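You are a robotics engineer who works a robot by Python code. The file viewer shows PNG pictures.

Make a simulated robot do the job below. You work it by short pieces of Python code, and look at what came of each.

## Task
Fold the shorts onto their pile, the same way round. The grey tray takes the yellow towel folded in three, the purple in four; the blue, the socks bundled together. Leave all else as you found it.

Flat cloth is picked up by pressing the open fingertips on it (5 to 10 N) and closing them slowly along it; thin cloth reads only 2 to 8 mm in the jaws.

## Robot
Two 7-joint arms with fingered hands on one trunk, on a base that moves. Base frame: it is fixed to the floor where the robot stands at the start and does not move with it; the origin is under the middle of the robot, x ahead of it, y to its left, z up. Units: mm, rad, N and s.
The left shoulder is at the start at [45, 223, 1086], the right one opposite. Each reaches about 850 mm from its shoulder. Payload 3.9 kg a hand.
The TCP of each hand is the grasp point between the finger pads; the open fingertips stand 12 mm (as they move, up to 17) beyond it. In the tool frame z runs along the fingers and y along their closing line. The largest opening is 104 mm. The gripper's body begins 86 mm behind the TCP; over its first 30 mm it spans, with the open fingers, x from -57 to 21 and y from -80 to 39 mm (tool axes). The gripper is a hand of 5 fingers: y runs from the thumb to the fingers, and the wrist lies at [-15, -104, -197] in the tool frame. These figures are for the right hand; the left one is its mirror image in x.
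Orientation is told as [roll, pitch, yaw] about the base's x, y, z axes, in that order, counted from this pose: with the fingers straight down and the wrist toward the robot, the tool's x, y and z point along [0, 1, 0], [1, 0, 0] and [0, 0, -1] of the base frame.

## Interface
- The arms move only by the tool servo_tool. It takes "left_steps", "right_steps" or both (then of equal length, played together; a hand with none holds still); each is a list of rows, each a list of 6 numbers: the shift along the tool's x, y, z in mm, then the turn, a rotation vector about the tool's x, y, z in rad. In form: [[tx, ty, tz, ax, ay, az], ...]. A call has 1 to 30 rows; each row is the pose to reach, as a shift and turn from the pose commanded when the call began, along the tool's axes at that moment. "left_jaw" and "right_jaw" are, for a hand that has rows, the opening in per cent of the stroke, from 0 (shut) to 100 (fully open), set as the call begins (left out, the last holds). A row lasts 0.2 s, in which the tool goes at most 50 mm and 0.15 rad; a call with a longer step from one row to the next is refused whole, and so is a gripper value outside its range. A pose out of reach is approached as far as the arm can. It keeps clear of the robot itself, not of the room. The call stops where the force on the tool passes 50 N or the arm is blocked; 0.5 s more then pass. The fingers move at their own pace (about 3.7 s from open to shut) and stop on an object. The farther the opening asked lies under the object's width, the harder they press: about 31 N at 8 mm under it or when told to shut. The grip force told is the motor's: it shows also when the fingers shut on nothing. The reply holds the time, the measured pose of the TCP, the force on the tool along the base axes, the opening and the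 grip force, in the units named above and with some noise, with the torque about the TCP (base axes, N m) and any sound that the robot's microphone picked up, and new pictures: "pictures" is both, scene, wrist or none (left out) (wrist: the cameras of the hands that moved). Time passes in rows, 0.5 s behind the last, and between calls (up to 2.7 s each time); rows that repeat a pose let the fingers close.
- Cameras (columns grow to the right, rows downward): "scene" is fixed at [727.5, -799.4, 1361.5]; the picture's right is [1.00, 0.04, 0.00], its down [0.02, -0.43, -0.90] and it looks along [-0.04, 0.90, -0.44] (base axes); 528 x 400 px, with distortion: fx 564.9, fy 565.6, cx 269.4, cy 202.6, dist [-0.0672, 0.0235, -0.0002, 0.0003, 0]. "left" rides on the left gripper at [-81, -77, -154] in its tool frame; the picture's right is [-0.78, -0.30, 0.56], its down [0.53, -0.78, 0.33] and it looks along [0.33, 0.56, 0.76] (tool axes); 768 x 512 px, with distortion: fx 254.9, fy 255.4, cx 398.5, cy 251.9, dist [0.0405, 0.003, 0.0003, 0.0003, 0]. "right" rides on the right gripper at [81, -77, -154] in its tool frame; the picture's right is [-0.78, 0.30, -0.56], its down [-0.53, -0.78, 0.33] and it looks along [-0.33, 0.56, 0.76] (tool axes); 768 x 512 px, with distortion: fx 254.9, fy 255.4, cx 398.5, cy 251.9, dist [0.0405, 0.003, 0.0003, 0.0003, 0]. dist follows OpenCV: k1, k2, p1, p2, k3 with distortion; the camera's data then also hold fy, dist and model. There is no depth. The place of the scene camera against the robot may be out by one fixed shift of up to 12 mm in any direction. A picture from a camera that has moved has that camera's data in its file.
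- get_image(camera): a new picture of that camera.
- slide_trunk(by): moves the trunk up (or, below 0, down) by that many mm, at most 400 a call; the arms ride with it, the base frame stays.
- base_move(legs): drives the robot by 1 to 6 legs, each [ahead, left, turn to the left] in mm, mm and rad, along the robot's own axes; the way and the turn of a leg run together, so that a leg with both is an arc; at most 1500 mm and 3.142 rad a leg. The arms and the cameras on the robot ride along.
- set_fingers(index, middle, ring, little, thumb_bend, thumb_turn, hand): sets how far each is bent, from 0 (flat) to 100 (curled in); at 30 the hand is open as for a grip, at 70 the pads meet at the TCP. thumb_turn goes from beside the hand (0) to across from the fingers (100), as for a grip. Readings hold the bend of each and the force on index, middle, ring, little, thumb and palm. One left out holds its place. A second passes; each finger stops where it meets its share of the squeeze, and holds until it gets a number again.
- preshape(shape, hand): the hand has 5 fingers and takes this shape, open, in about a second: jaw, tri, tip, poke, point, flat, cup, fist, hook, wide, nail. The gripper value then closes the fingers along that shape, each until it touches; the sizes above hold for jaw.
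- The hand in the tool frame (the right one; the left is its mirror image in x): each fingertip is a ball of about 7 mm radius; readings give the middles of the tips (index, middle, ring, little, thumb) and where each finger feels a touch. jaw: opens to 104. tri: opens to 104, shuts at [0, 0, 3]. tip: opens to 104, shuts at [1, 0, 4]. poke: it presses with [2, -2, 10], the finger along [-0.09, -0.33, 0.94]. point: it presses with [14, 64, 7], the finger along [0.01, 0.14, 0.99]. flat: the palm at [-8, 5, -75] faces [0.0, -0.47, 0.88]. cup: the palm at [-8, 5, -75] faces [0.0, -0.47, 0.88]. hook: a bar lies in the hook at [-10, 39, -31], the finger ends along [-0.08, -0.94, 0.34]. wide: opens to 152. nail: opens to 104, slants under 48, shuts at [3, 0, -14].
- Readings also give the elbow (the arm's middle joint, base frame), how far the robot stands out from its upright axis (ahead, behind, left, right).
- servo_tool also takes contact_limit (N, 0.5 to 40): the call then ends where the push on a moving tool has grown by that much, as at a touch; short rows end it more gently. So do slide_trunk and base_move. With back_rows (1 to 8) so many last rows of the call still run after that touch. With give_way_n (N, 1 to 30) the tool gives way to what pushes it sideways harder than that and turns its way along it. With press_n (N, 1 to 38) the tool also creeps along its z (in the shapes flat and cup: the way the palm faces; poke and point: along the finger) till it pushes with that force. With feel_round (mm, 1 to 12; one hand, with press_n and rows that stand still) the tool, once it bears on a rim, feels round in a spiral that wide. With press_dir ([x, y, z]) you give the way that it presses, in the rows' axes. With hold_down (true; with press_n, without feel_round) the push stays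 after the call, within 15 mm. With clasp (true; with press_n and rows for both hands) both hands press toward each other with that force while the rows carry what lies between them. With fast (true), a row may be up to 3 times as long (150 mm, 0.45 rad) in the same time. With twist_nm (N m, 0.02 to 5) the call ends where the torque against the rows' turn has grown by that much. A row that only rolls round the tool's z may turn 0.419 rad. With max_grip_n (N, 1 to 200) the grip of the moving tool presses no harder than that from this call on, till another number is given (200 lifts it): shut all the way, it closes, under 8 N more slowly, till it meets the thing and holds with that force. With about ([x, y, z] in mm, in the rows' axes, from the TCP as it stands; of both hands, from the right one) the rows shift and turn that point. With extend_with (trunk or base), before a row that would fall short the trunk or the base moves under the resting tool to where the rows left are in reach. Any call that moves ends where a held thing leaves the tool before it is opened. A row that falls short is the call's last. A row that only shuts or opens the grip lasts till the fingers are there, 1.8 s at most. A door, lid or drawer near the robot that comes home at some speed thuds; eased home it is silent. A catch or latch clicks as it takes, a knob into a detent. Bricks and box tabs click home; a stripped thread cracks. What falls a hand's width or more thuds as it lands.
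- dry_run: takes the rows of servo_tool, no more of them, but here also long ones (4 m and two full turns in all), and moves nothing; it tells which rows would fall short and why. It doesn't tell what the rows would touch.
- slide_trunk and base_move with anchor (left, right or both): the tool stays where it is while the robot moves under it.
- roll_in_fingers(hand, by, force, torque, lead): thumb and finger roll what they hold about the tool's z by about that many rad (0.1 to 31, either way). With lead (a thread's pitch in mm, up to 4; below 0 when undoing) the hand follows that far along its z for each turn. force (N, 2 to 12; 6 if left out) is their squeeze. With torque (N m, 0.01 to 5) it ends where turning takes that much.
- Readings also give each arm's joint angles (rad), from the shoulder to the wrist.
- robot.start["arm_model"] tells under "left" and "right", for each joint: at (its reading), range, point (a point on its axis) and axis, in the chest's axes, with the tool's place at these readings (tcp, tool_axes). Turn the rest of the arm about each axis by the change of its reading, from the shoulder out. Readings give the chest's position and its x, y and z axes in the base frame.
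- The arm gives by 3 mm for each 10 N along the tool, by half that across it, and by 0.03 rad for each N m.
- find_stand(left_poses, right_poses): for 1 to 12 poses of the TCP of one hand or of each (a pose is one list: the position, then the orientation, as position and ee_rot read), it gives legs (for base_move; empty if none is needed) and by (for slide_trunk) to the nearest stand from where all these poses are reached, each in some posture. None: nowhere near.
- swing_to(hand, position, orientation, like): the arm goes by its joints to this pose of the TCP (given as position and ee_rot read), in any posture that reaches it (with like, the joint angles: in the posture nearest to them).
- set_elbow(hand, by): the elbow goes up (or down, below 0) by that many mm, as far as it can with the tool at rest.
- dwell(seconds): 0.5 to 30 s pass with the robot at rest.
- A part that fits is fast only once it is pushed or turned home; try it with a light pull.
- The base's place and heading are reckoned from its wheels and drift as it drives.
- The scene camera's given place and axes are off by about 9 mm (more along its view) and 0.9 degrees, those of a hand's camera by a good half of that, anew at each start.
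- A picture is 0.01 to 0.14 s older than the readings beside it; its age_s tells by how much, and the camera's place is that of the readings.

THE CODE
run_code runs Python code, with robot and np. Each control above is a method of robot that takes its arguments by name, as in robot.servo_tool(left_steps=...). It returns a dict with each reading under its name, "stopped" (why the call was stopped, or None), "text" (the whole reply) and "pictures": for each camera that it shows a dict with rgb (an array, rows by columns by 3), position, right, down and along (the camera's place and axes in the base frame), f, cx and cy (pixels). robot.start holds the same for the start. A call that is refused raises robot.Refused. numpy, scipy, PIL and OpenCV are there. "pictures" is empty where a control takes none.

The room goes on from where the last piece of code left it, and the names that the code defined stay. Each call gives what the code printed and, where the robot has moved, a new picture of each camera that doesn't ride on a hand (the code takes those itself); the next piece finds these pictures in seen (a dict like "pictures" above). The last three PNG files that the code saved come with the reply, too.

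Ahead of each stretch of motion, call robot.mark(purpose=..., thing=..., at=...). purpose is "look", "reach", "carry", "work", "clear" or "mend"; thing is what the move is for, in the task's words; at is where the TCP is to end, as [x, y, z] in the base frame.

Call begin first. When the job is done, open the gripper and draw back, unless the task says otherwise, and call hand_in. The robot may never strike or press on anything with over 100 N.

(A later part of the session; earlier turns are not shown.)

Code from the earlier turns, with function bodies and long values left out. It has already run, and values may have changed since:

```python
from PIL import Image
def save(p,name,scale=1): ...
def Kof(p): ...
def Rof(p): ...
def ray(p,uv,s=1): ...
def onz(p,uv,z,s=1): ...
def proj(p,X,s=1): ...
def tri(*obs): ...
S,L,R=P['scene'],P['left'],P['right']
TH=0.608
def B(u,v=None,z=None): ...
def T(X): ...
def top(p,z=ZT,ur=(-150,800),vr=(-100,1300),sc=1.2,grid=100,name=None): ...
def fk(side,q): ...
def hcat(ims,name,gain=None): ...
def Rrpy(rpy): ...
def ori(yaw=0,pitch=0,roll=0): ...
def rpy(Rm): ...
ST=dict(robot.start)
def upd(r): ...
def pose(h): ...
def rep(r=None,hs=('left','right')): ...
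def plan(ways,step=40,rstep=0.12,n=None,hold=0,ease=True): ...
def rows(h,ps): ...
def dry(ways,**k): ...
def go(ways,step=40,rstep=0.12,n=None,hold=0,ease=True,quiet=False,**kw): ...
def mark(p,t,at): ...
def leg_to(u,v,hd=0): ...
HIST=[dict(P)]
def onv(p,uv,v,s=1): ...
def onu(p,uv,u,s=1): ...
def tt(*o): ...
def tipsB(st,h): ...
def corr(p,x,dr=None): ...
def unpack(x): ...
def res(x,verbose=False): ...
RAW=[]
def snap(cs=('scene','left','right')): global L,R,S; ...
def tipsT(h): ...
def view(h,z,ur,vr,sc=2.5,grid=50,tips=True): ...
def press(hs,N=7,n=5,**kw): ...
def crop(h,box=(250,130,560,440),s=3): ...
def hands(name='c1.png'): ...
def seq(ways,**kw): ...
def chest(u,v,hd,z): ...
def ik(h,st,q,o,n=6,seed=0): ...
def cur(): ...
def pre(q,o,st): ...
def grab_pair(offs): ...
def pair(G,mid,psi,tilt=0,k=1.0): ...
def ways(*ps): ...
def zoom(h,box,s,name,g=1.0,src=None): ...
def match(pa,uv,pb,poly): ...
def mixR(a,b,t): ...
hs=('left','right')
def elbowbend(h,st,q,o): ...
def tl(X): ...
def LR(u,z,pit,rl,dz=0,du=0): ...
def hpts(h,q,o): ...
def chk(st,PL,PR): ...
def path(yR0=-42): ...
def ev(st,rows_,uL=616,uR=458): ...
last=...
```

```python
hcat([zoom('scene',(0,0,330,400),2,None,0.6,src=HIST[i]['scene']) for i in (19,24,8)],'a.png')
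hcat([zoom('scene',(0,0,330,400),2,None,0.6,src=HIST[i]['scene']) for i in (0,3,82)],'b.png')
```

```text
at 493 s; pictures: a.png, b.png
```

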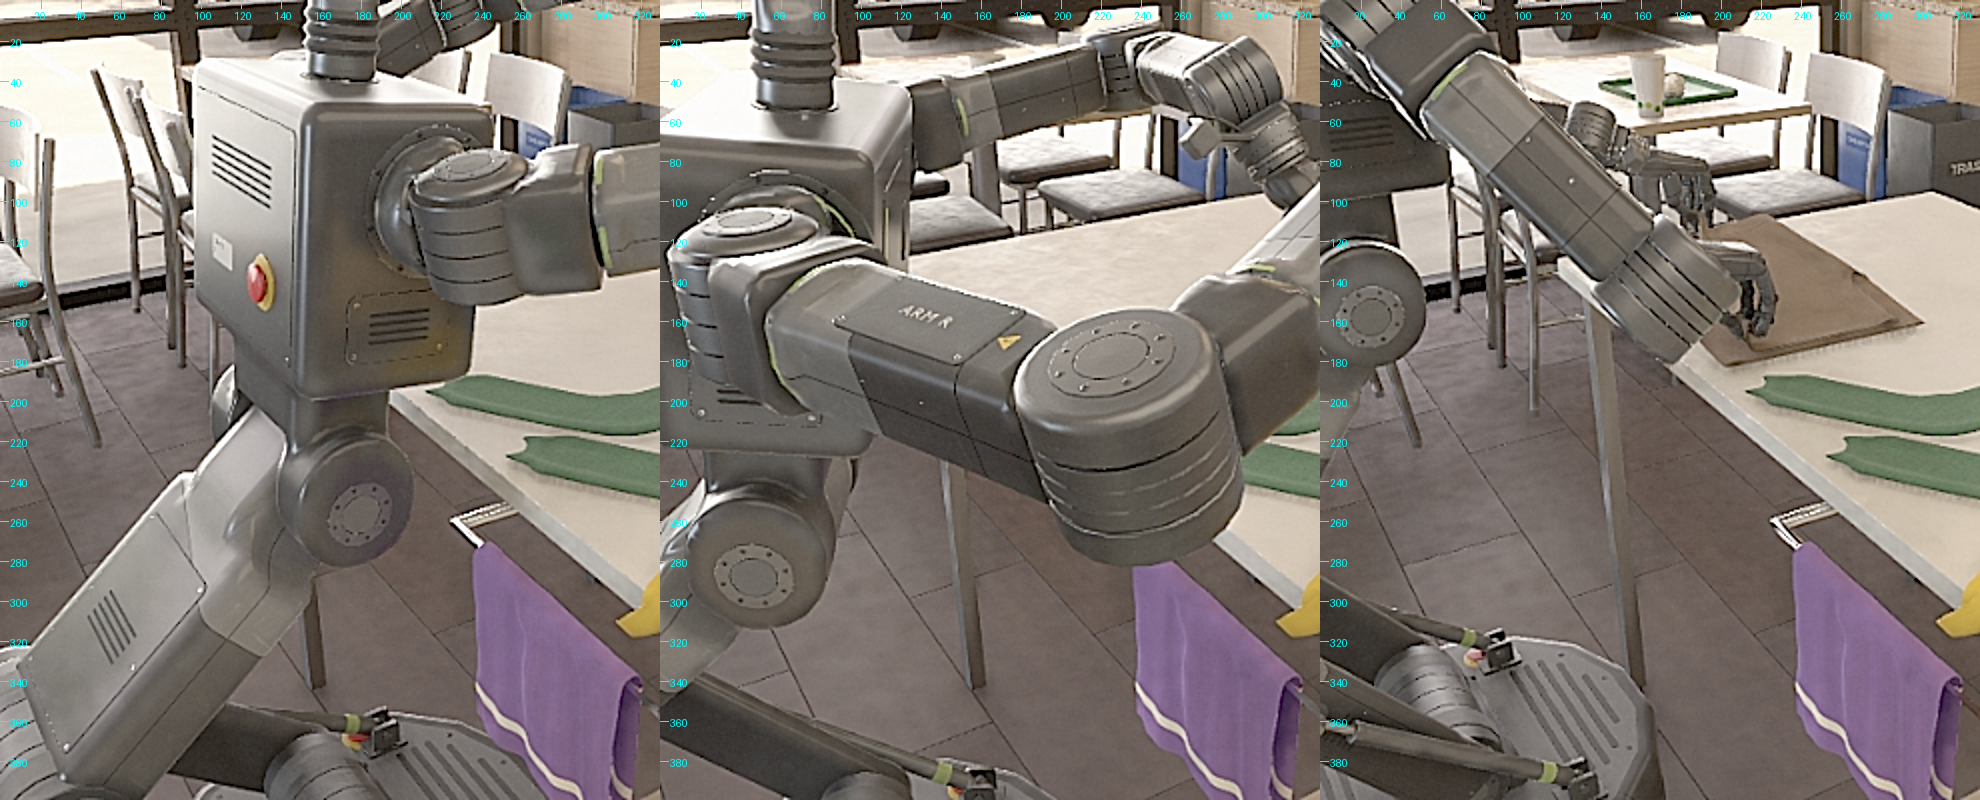

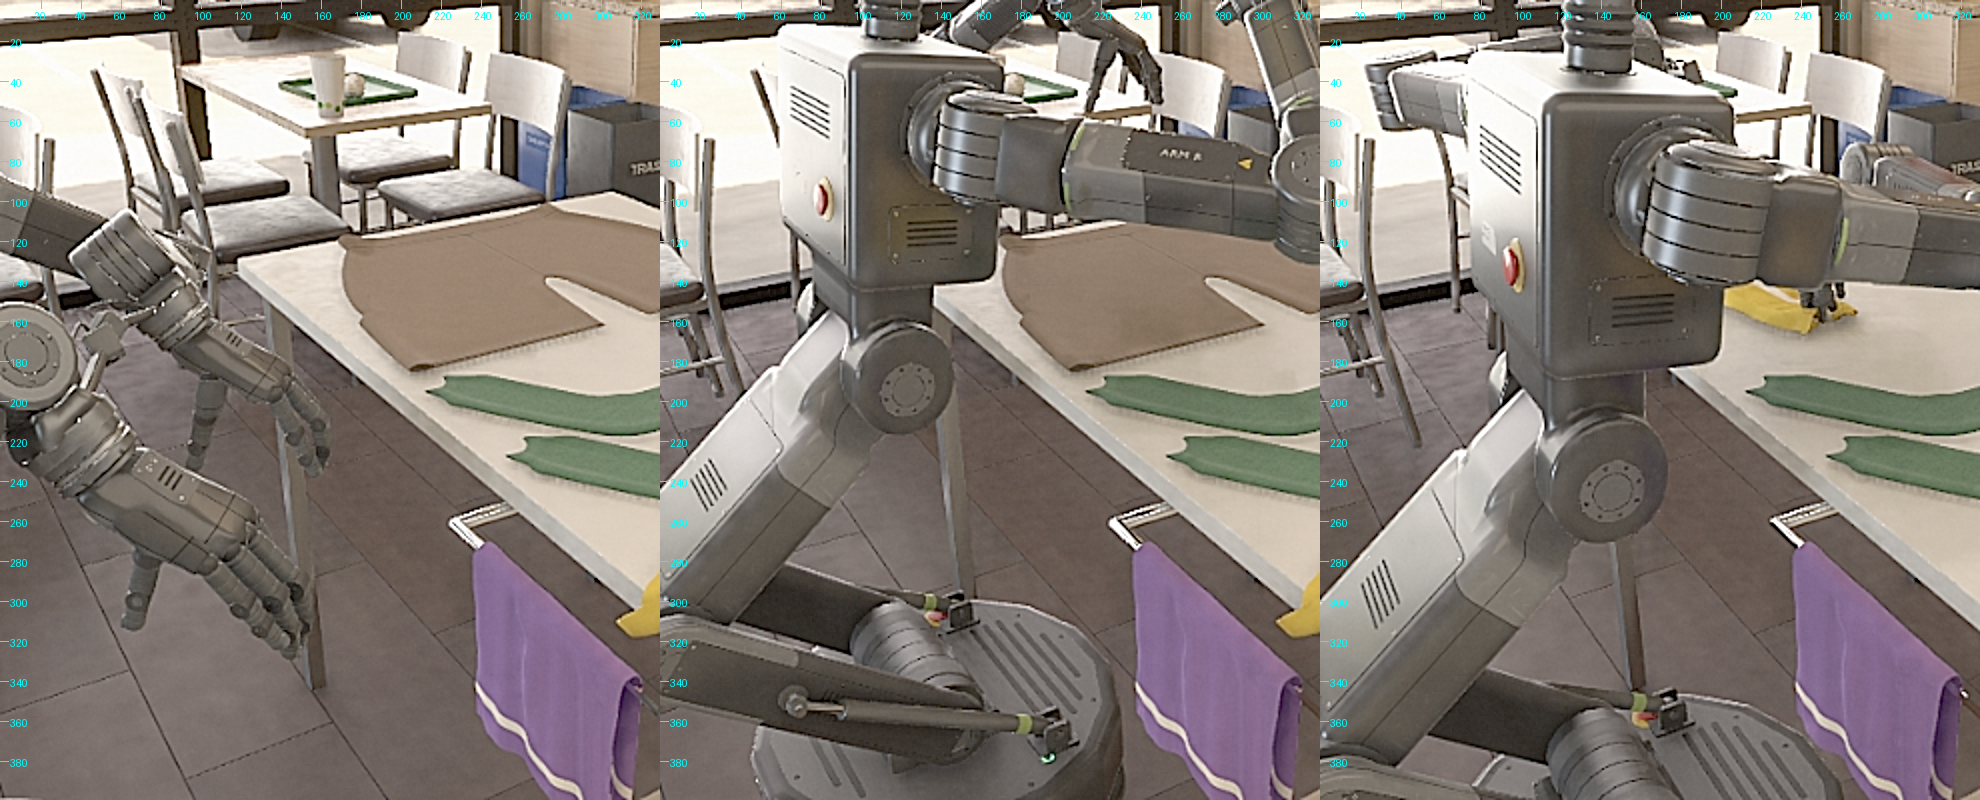

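```python
mark('reach','yellow towel',(192,826,812))
r=go({'left':[((190,905,821),ori(-2,0,0))],'right':[((195,747,821),ori(29,0,0))]},step=14)
press(hs,6,6)
press(hs,6,10,left_jaw=0,right_jaw=0,max_grip_n=13)
snap(['scene','left','right']);hands()
a=view('left',803,(40,380),(660,1010),2.0); b=view('right',803,(40,380),(660,1010),2.0)
hcat([a,b],'a.png',0.8)
```

```text
left T [190.  905.  821.1] yaw/pitch/roll [-2.2 -0.5  0. ] F [0.1 0.  0.2] gap 38.5 grip 0.0 ff [0.1, 0.0, 0.1, 0.0, 0.0, 0.1] elb [-107. 1133. 1128.]
right T [194.5 747.4 822. ] yaw/pitch/roll [28.9 -0.1  0.3] F [-0.3 -0.2  0.3] gap 38.5 grip 0.1 ff [0.1, 0.1, 0.0, 0.1, 0.0, 0.0] elb [-125.  508. 1105.]
t 495.3 base [-473.  855.] -0.5 chest [-466.  851. 1095.] [-211.0, 180.0]
left T [190.7 905.2 812.5] yaw/pitch/roll [-2.2 -0.1 -0.2] F [ 0.3 -0.4  6.3] gap 39.6 grip 0.0 ff [0.0, 0.0, 0.0, 0.0, 0.1, 0.0] elb [-107. 1132. 1122.]
right T [194.9 747.5 812.7] yaw/pitch/roll [29.   0.1  0.3] F [-0.3 -0.5  6.1] gap 39.2 grip 0.1 ff [0.1, 0.0, 0.0, 0.0, 0.0, 0.0] elb [-125.  511. 1099.]
t 496.7 base [-473.  855.] -0.5 chest [-467.  851. 1095.] [-211.0, 180.0]
left T [190.9 904.4 813.1] yaw/pitch/roll [-2.2 -0.3 -0.2] F [ 0.2 -1.   6.7] gap 0.0 grip 13.1 ff [0.1, 0.0, 0.0, 0.1, 0.0, 0.0] elb [-106. 1131. 1121.]
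right T [194.5 747.9 813.1] yaw/pitch/roll [29.   0.1  0.3] F [-0.7  0.1  5.5] gap 0.0 grip 12.7 ff [0.1, 0.0, 0.1, 0.0, 0.0, 0.0] elb [-125.  511. 1098.]
t 500.9 base [-473.  855.] -0.5 chest [-467.  851. 1095.] [-211.0, 180.0]
at 501 s; pictures: scene, c1.png, a.png
```

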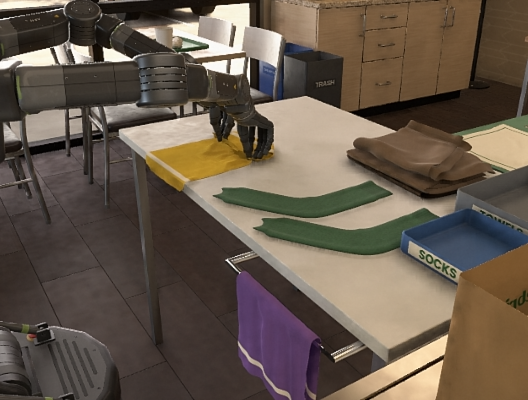

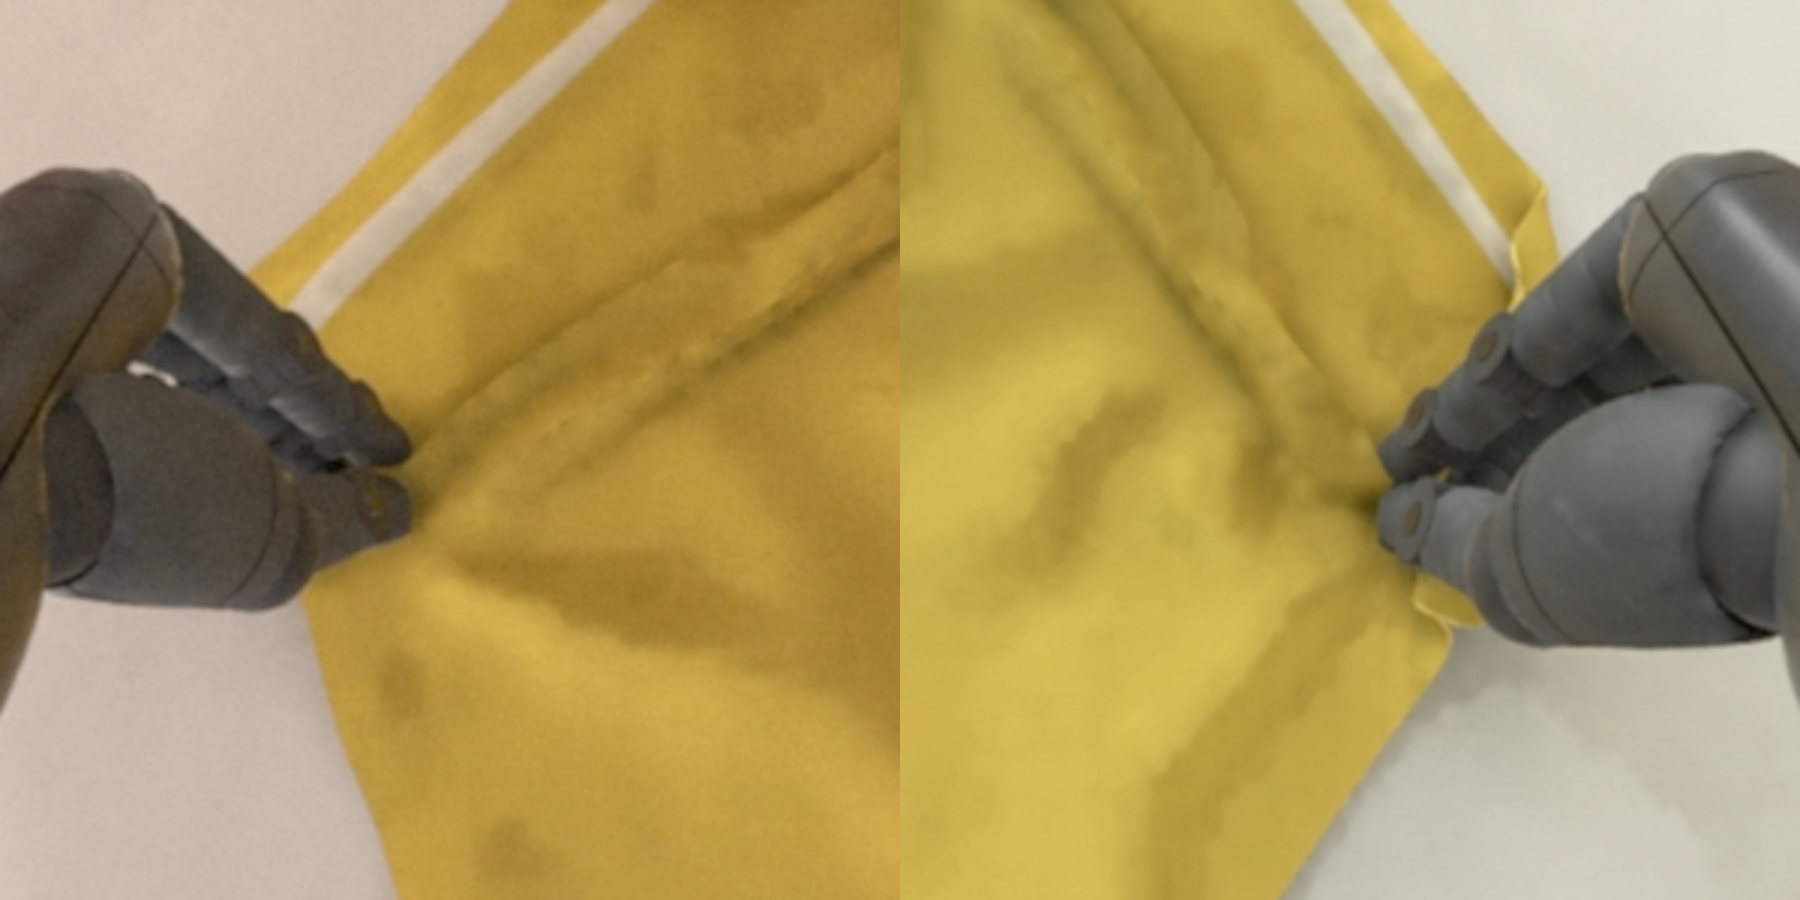

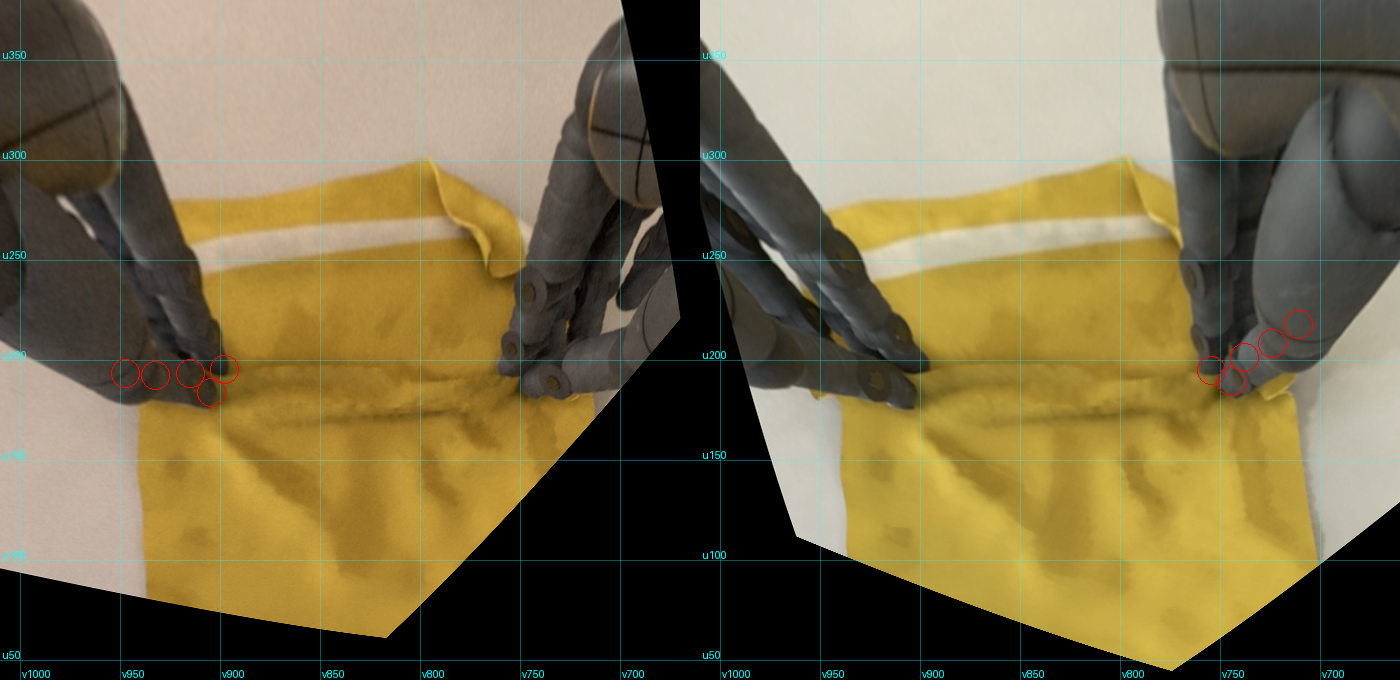

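```python
mark('carry','yellow towel',(540,285,1120))
G=grab_pair({'left':(0,0,0),'right':(0,0,0)})
r=go(ways(pair(G,(190,826,885),0,4,1.0)),step=16)
snap(['scene','left','right']);hands()
zoom('scene',(100,60,340,220),6,'a.png',0.8)
```

```text
pinches {'left': array([190.94 , 904.407, 813.1  ]), 'right': array([194.496, 747.935, 813.1  ])} mid [192.718 826.171 813.1  ]
left T [188.1 904.5 881.6] yaw/pitch/roll [-2.1  3.5  0.3] F [-0.  -0.6  0. ] gap 0.0 grip 12.9 ff [0.0, 0.0, 0.0, 0.1, 0.0, 0.0] elb [-116. 1147. 1162.]
right T [192.3 747.  881.7] yaw/pitch/roll [29.   3.3 -1.8] F [-0.2  0.1  0.1] gap 0.0 grip 12.6 ff [0.1, 0.0, 0.1, 0.0, 0.0, 0.0] elb [-135.  492. 1135.]
t 502.9 base [-473.  855.] -0.5 chest [-466.  851. 1095.] [-211.0, 180.0]
at 503 s; pictures: scene, c1.png, a.png
```

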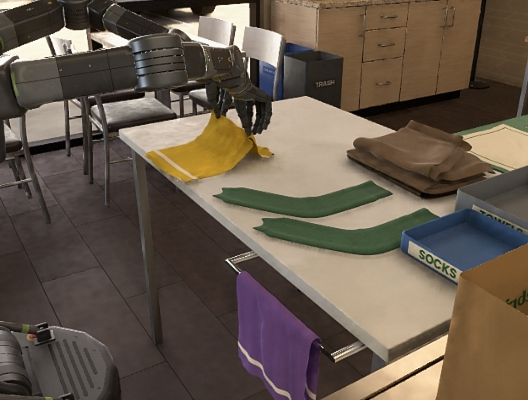

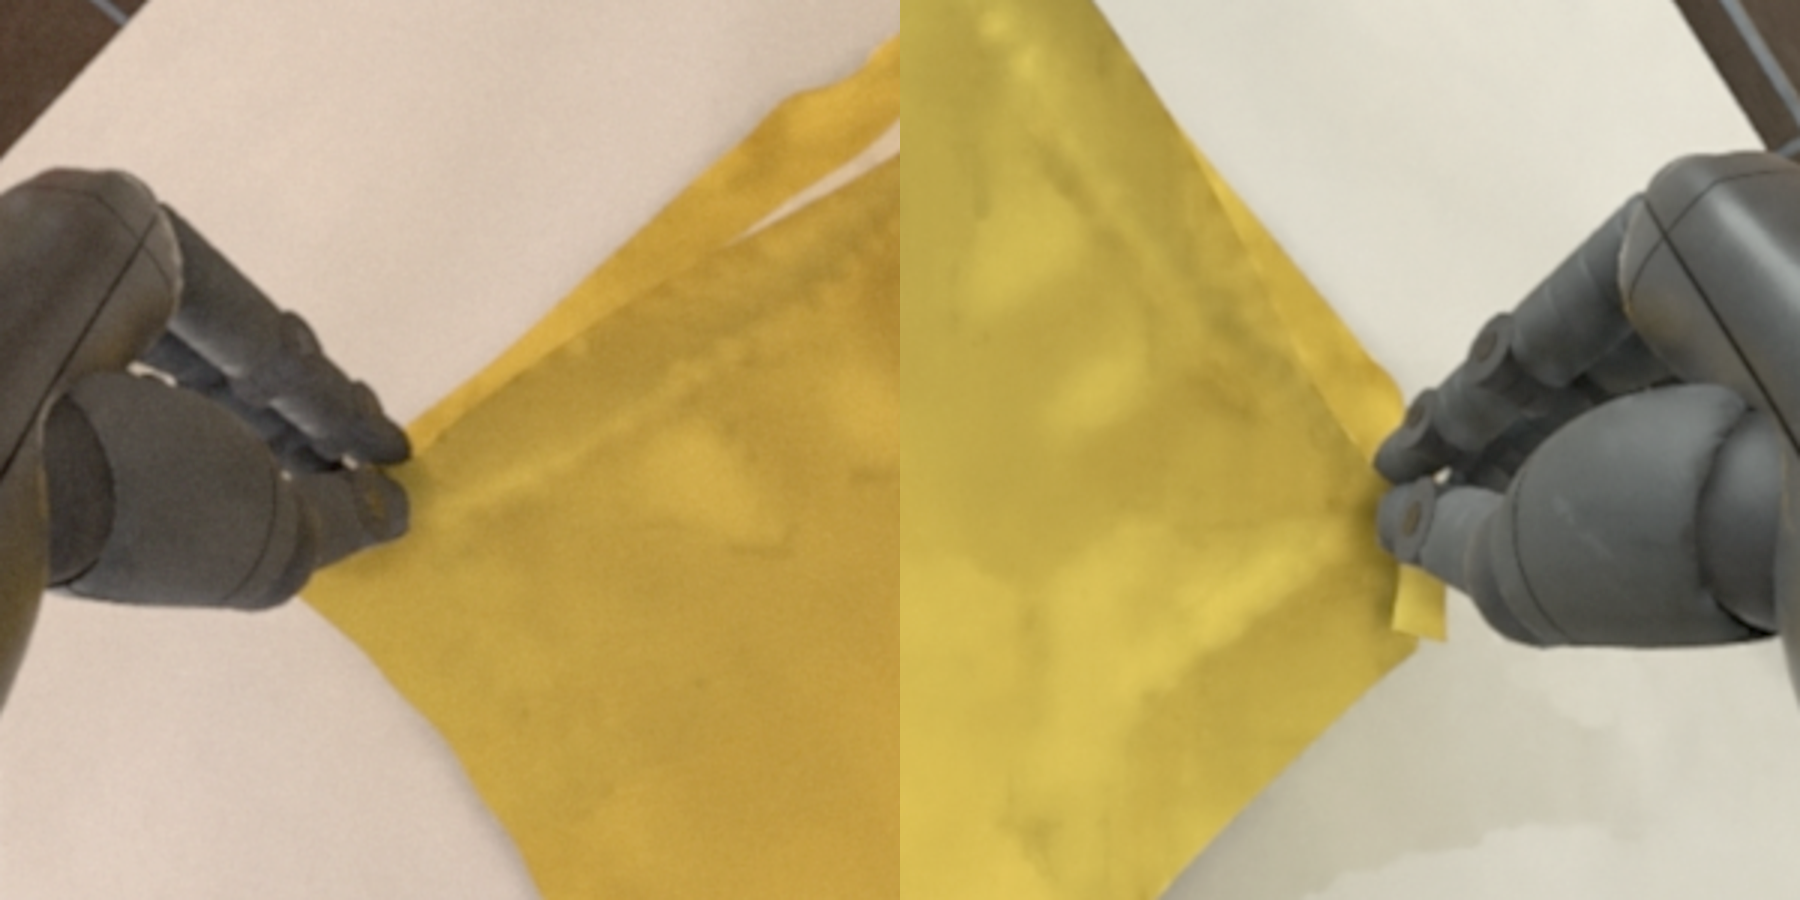

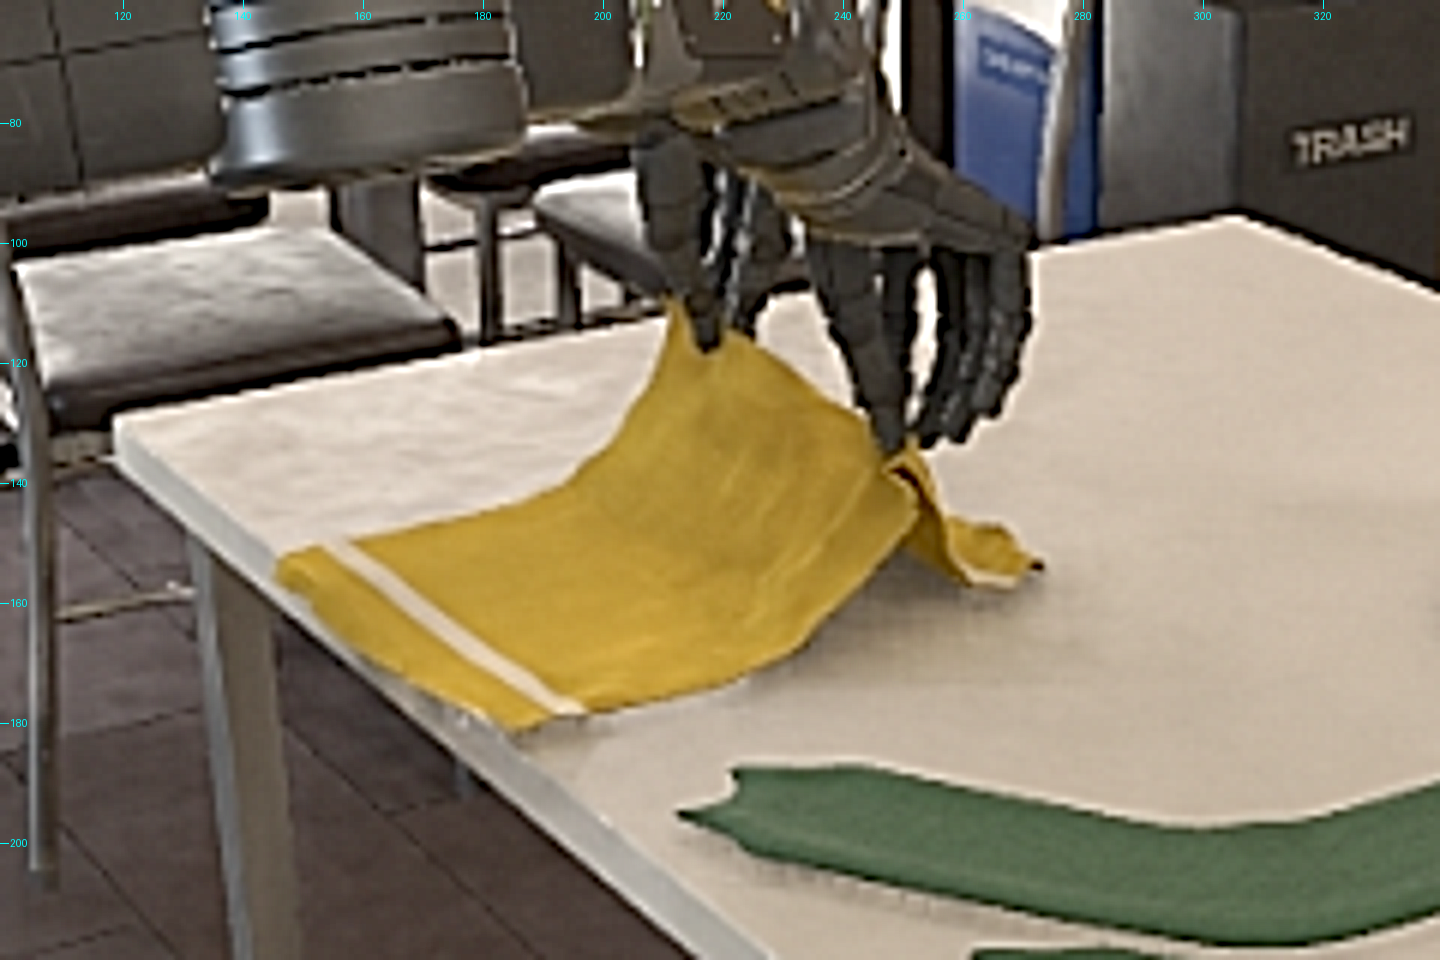

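```python
def pp(mid,psi,d,oL,oR):
    "pair poses: psi = direction of the normal of the ridge (0: ridge along v), d = spacing"
    e=np.array([-np.sin(np.radians(psi)),np.cos(np.radians(psi)),0])*d/2;m=np.array(mid,float)
    return {'left':(tuple(m+e),ori(*oL)),'right':(tuple(m-e),ori(*oR))}
stF=(-137,435,-34,1094)
c=pp((537,290,1120),-72,156,(-72,22,0),(-40,22,0));chk(stF,c['left'],c['right'])
w1=pp((192,826,1000),-10,156,(-12,12,0),(20,12,0))
w2=pp((195,826,1120),-38.5,156,(-38.5,22,0),(-6.5,22,0))
d=dry(ways(w1,w2),step=25)
```

```text
reach 586 591 ik (0.0, 0.63, 6) (0.0, 0.02, 2) elb [ 354.  595. 1088.] [  78.  192. 1213.] near 78 ('cam', 'cam') Llit [ 654.  321. 1136.] [ 665.  310. 1177.] Rlit [ 440.  229. 1136.] [ 446.  215. 1177.] th [ 595.  365. 1147.] [ 421.  301. 1147.]
12 rows: every row is in reach
at 503 s; pictures: scene
```

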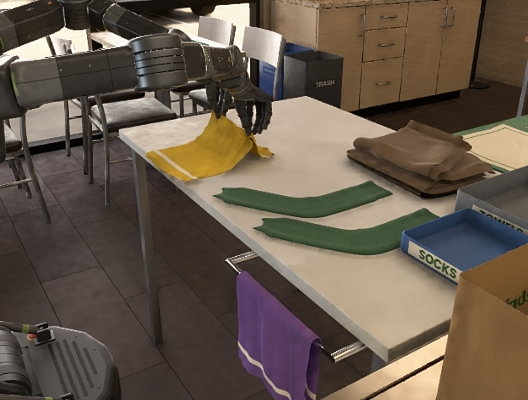

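```python
r=go(ways(w1,w2),step=18)
snap(['scene','left','right'])
hcat([Image.fromarray(L['rgb']),Image.fromarray(R['rgb'])],'c.png',0.8)
zoom('scene',(120,0,360,180),6,'a.png',0.8)
```

```text
left T [ 242.1  887.7 1119.6] yaw/pitch/roll [-38.6  22.1   0. ] F [ 0.4 -0.4  0.1] gap 0.0 grip 12.6 ff [0.0, 0.0, 0.0, 0.1, 0.1, 0.0] elb [-130. 1169. 1191.]
right T [ 145.1  765.5 1119.1] yaw/pitch/roll [-6.4 22.  -0.1] F [-0.3 -0.2  0.2] gap 0.0 grip 13.1 ff [0.0, 0.0, 0.1, 0.0, 0.0, 0.1] elb [-185.  510. 1273.]
t 506.5 base [-473.  855.] -0.5 chest [-466.  851. 1096.] [-211.0, 180.0]
at 507 s; pictures: scene, c.png, a.png
```

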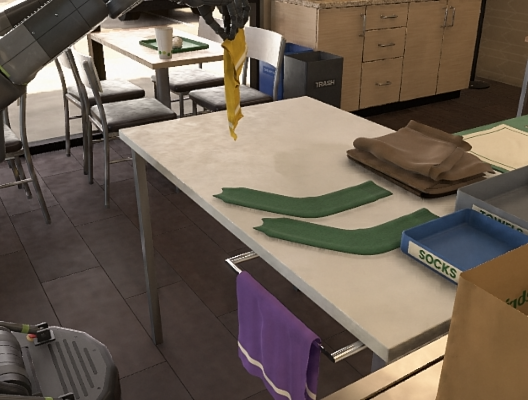

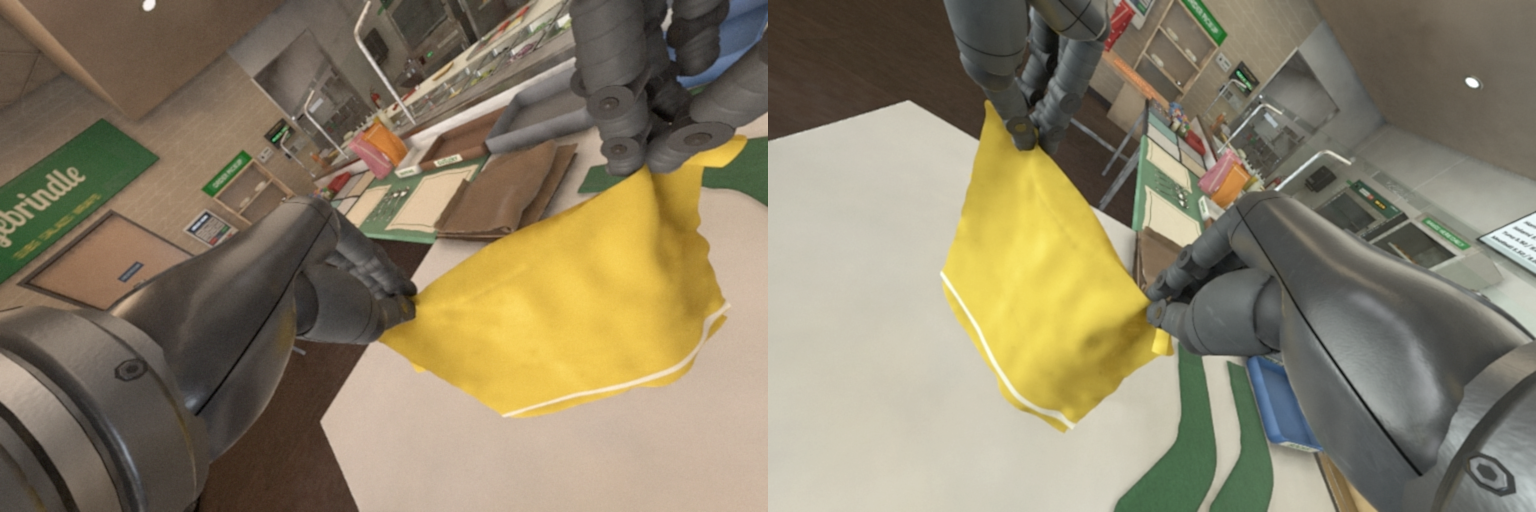

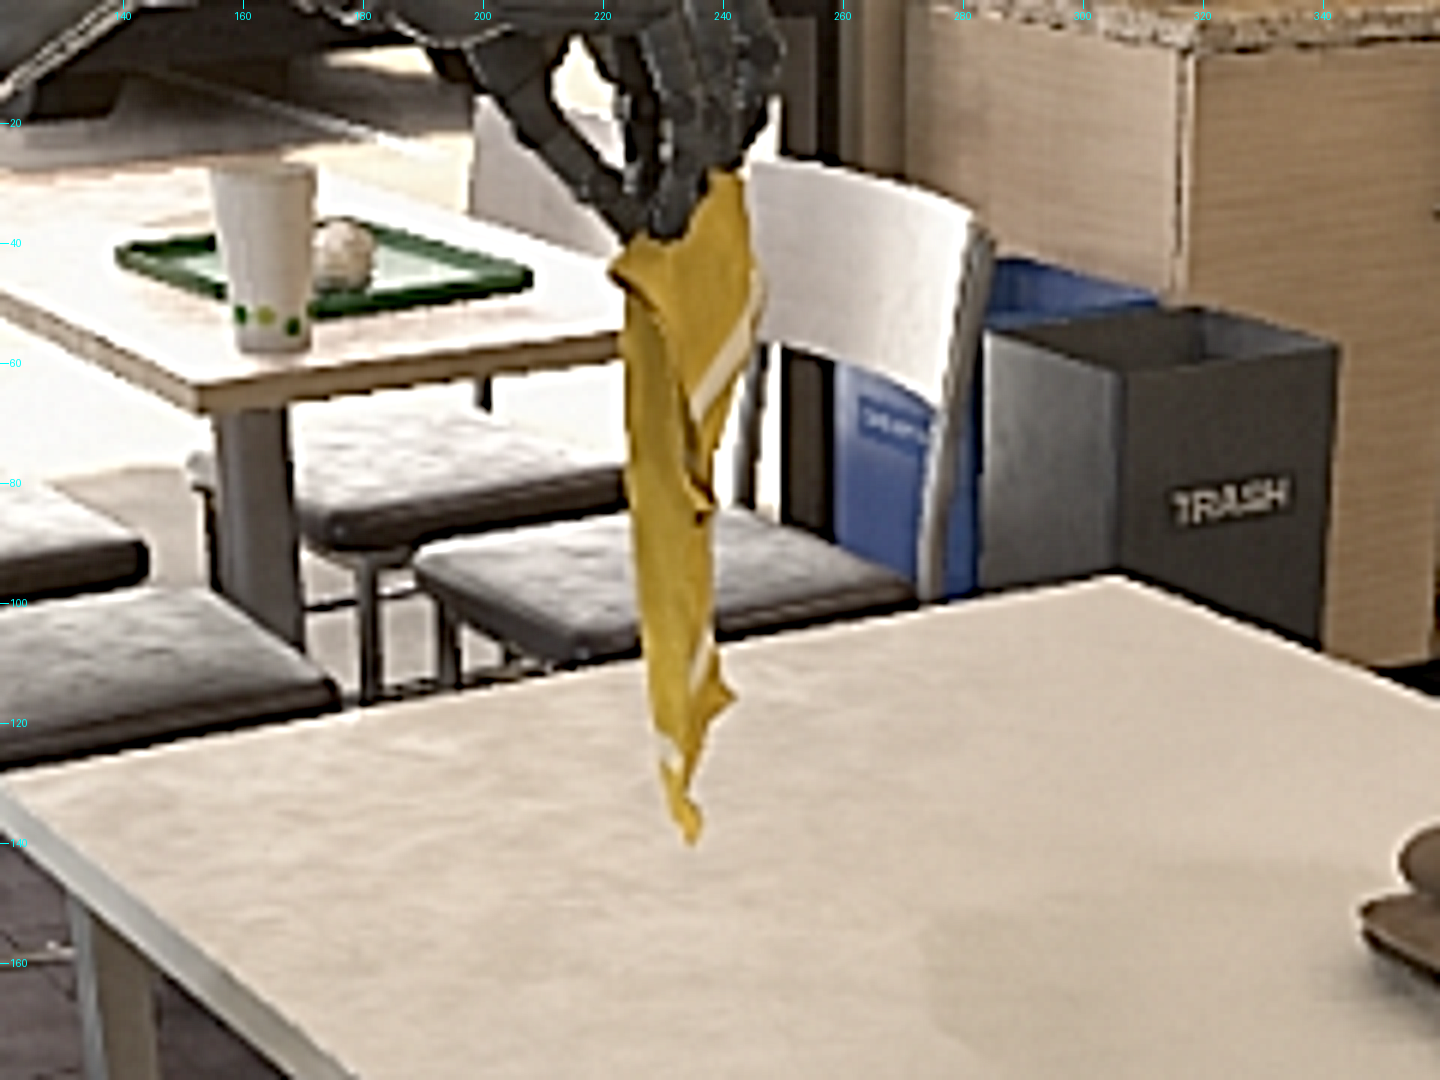

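```python
hcat([zoom('left',(470,260,760,440),3,None,0.9),zoom('right',(150,250,340,450),3,None,0.9)],'a.png')
print(tt((L,(503,415),1),(R,(174,274),1)), tt((L,(727,305),1),(R,(304,425),1)))
print(tt((L,(731,304),1),(R,(298,432),1),(S,(235,140),1)))
print(tt((R,(298,432),1),(S,(235,140),1)))
```

```text
(array([263.8, 917.8, 880.3]), [1.5, 1.5]) (array([135.9, 716.1, 886.4]), [0.5, 0.5])
(array([135.7, 710.5, 872.6]), [3.9, 6.0, 3.1])
(array([136.6, 713.5, 870.6]), [4.0, 4.0])
at 507 s; pictures: a.png
```

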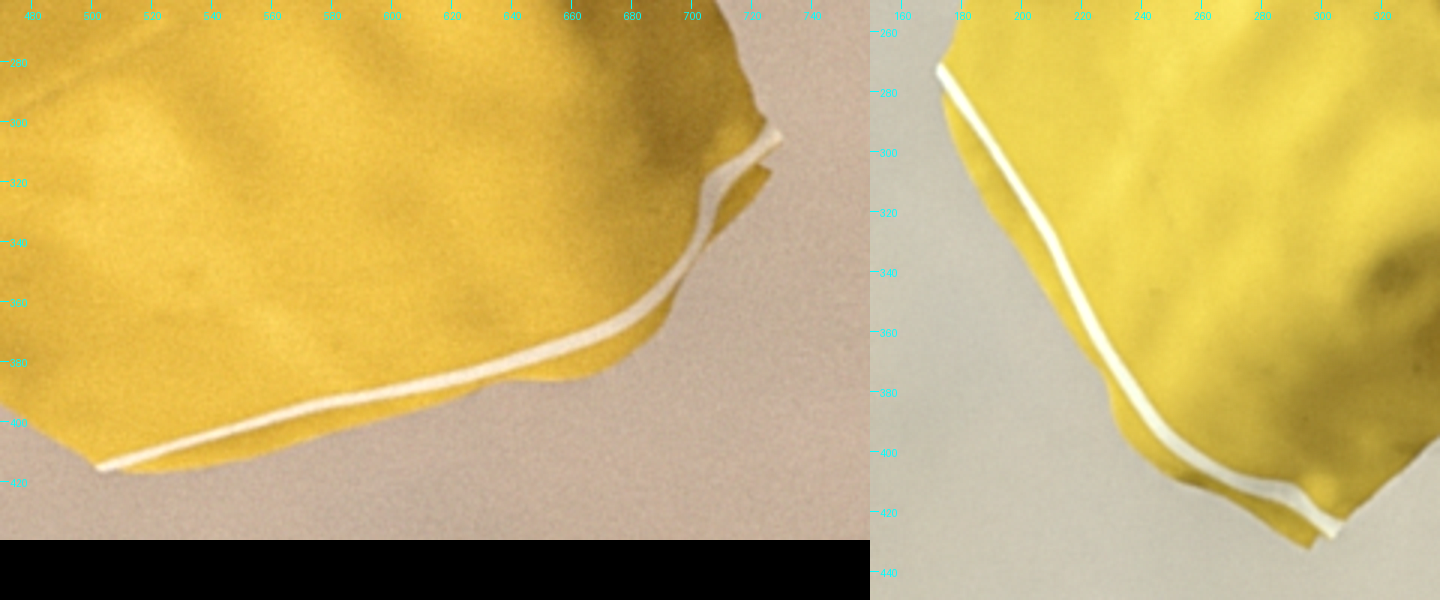

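```python
for nm,uv in [('hem corner',(235,140)),('stripe near end',(230.5,126)),('flap corner',(237,85)),('flap stripe',(235.5,71)),('ridge end',(221,45)),('tips',(228,39))]:
    print(nm,[onv(S,uv,v).round() for v in (716,735,765)])
print(proj(S,B([[135.9,716.1,886.4],[263.8,917.8,880.3],[145,765.5,1119]])))
print(tt((L,(746,141),1),(R,(403,353),1)))
zoom('scene',(205,20,265,150),8,'a.png',0.8)
```

```text
hem corner [array([142., 716., 870.]), array([153., 735., 863.]), array([169., 765., 850.])]
stripe near end [array([130., 716., 909.]), array([141., 735., 902.]), array([157., 765., 890.])]
flap corner [array([ 150.,  716., 1009.]), array([ 161.,  735., 1003.]), array([178., 765., 994.])]
flap stripe [array([ 147.,  716., 1043.]), array([ 157.,  735., 1038.]), array([ 174.,  765., 1030.])]
ridge end [array([ 110.,  716., 1107.]), array([ 120.,  735., 1103.]), array([ 136.,  765., 1097.])]
tips [array([ 129.,  716., 1119.]), array([ 139.,  735., 1115.]), array([ 155.,  765., 1109.])]
[[232.655 134.373]
 [237.823 108.39 ]
 [224.118  35.163]]
(array([ 121. ,  745.5, 1098.7]), [2.0, 2.0])
at 507 s; pictures: a.png
```

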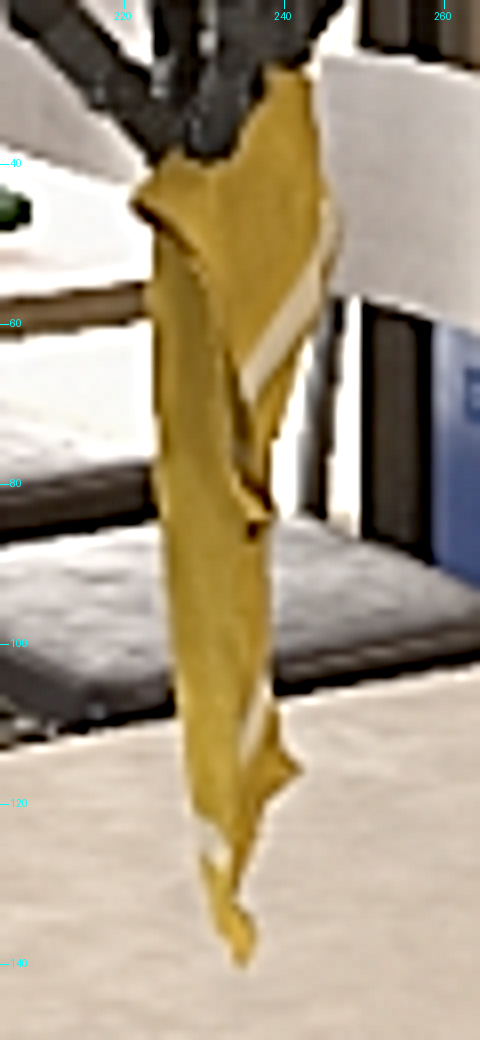

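```python
mark('carry','yellow towel',(530,280,1150))
r=upd(robot.slide_trunk(by=35));print(r['stopped'])
r=upd(robot.base_move(legs=[leg_to(-447,595,-0.5)],anchor='both'));rep(r)
for l in r['text'].split('\n'):
    if ':' not in l or any(w in l for w in('short','sound','hear')): print('  >',l)
snap(['scene','left','right'])
hcat([Image.fromarray(L['rgb']),Image.fromarray(R['rgb'])],'c.png',0.8)
print(np.linalg.norm(pose('left')[0]-pose('right')[0]))
```

```text
None
left T [ 240.4  886.4 1154.8] yaw/pitch/roll [-38.6  22.1   0. ] F [ 0.4 -0.3  0. ] gap 0.0 grip 12.6 ff [0.0, 0.0, 0.0, 0.1, 0.0, 0.0] elb [-138.  985. 1132.]
right T [ 143.6  763.7 1154.4] yaw/pitch/roll [-6.  22.2 -0.1] F [-0.1 -0.4  0.1] gap 0.0 grip 12.8 ff [0.0, 0.0, 0.1, 0.0, 0.0, 0.1] elb [-124.  493. 1200.]
t 515.2 base [-448.  586.] -0.3 chest [-453.  590. 1132.] [-247.0, 145.0]
156.28346041728153
at 515 s; pictures: scene, c.png
```

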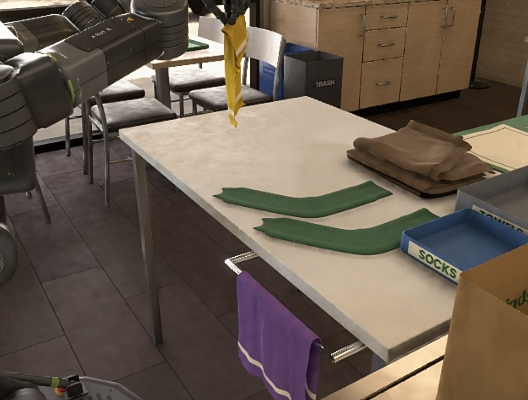

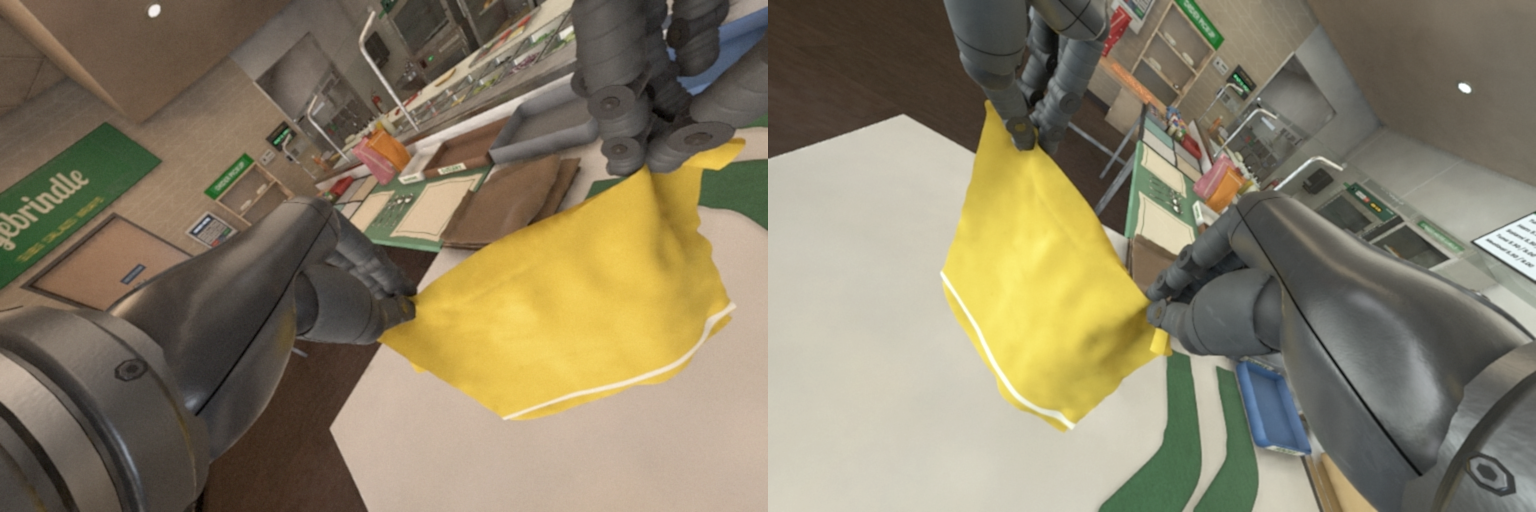

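```python
r=upd(robot.base_move(legs=[leg_to(-142,437,-34)]));rep(r)
for l in r['text'].split('\n'):
    if ':' not in l or any(w in l for w in('short','sound','hear')): print('  >',l)
snap(['scene','left','right'])
hcat([Image.fromarray(L['rgb']),Image.fromarray(R['rgb'])],'c.png',0.8)
save(S,'s.png',2)
```

```text
left T [ 599.6  300.5 1155.1] yaw/pitch/roll [-72.3  22.1  -0. ] F [ 0.2 -0.5  0.1] gap 0.0 grip 13.0 ff [0.0, 0.1, 0.0, 0.0, 0.0, 0.0] elb [ 341.  593. 1132.]
right T [ 450.8  252.2 1154.4] yaw/pitch/roll [-39.8  22.2  -0.1] F [-0.4 -0.1  0. ] gap 0.0 grip 13.0 ff [0.0, 0.0, 0.0, 0.0, 0.0, 0.0] elb [  78.  176. 1200.]
t 518.6 base [-138.  433.] -33.9 chest [-142.  440. 1132.] [-247.0, 144.0]
at 520 s; pictures: scene, c.png, s.png
```

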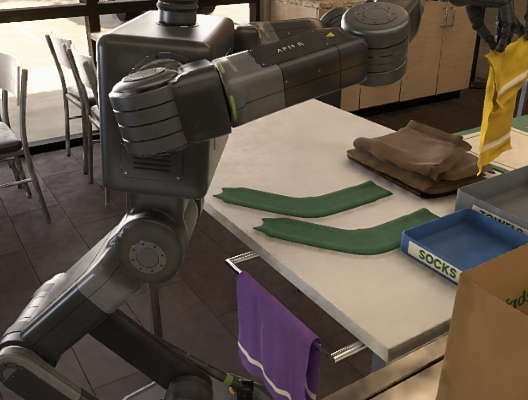

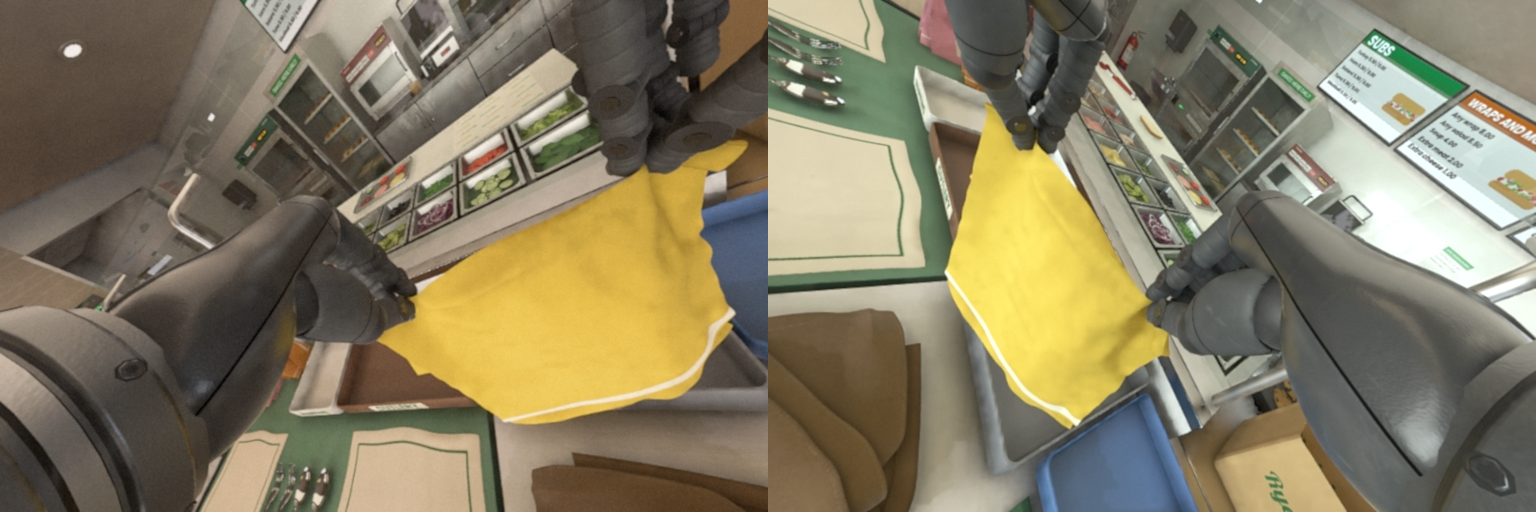

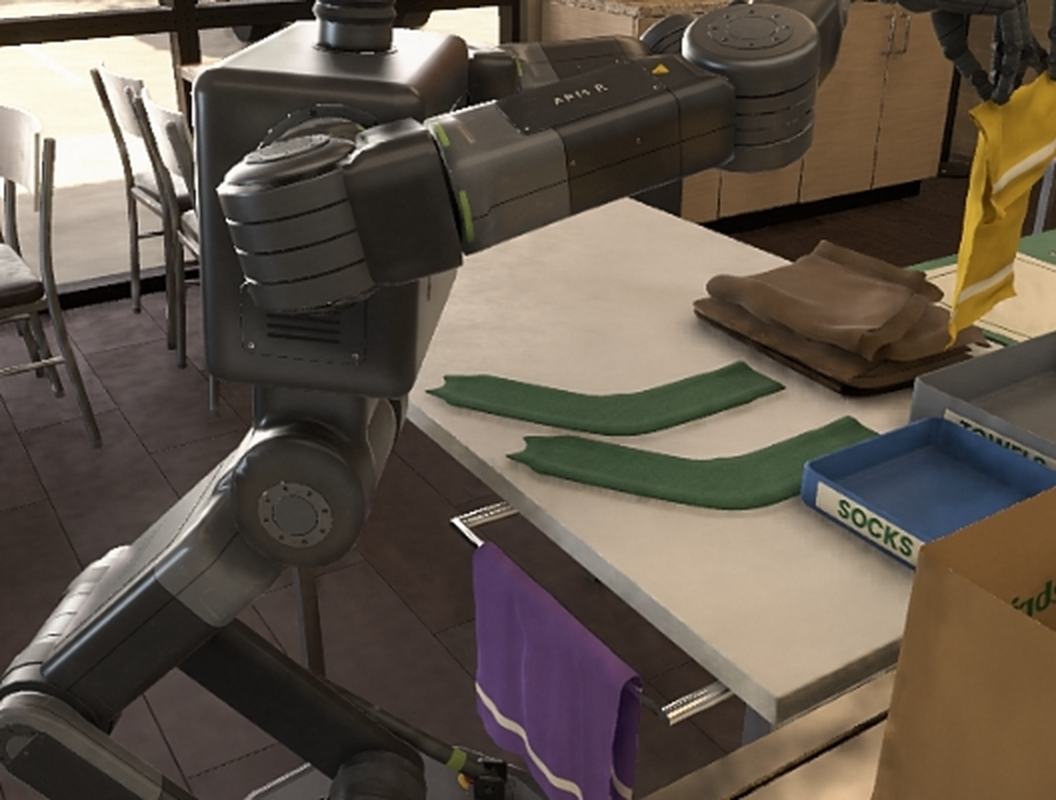

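```python
a=view('left',862,(330,760),(-30,400),2.0,tips=False); b=view('right',862,(330,760),(-30,400),2.0,tips=False)
hcat([a,b],'a.png',0.7)
a=view('left',800,(330,760),(-30,400),2.0,tips=False); b=view('right',800,(330,760),(-30,400),2.0,tips=False)
hcat([a,b],'b.png',0.7)
zoom('scene',(430,20,528,240),6,'c.png',0.8)
```

```text
at 520 s; pictures: a.png, b.png, c.png
```

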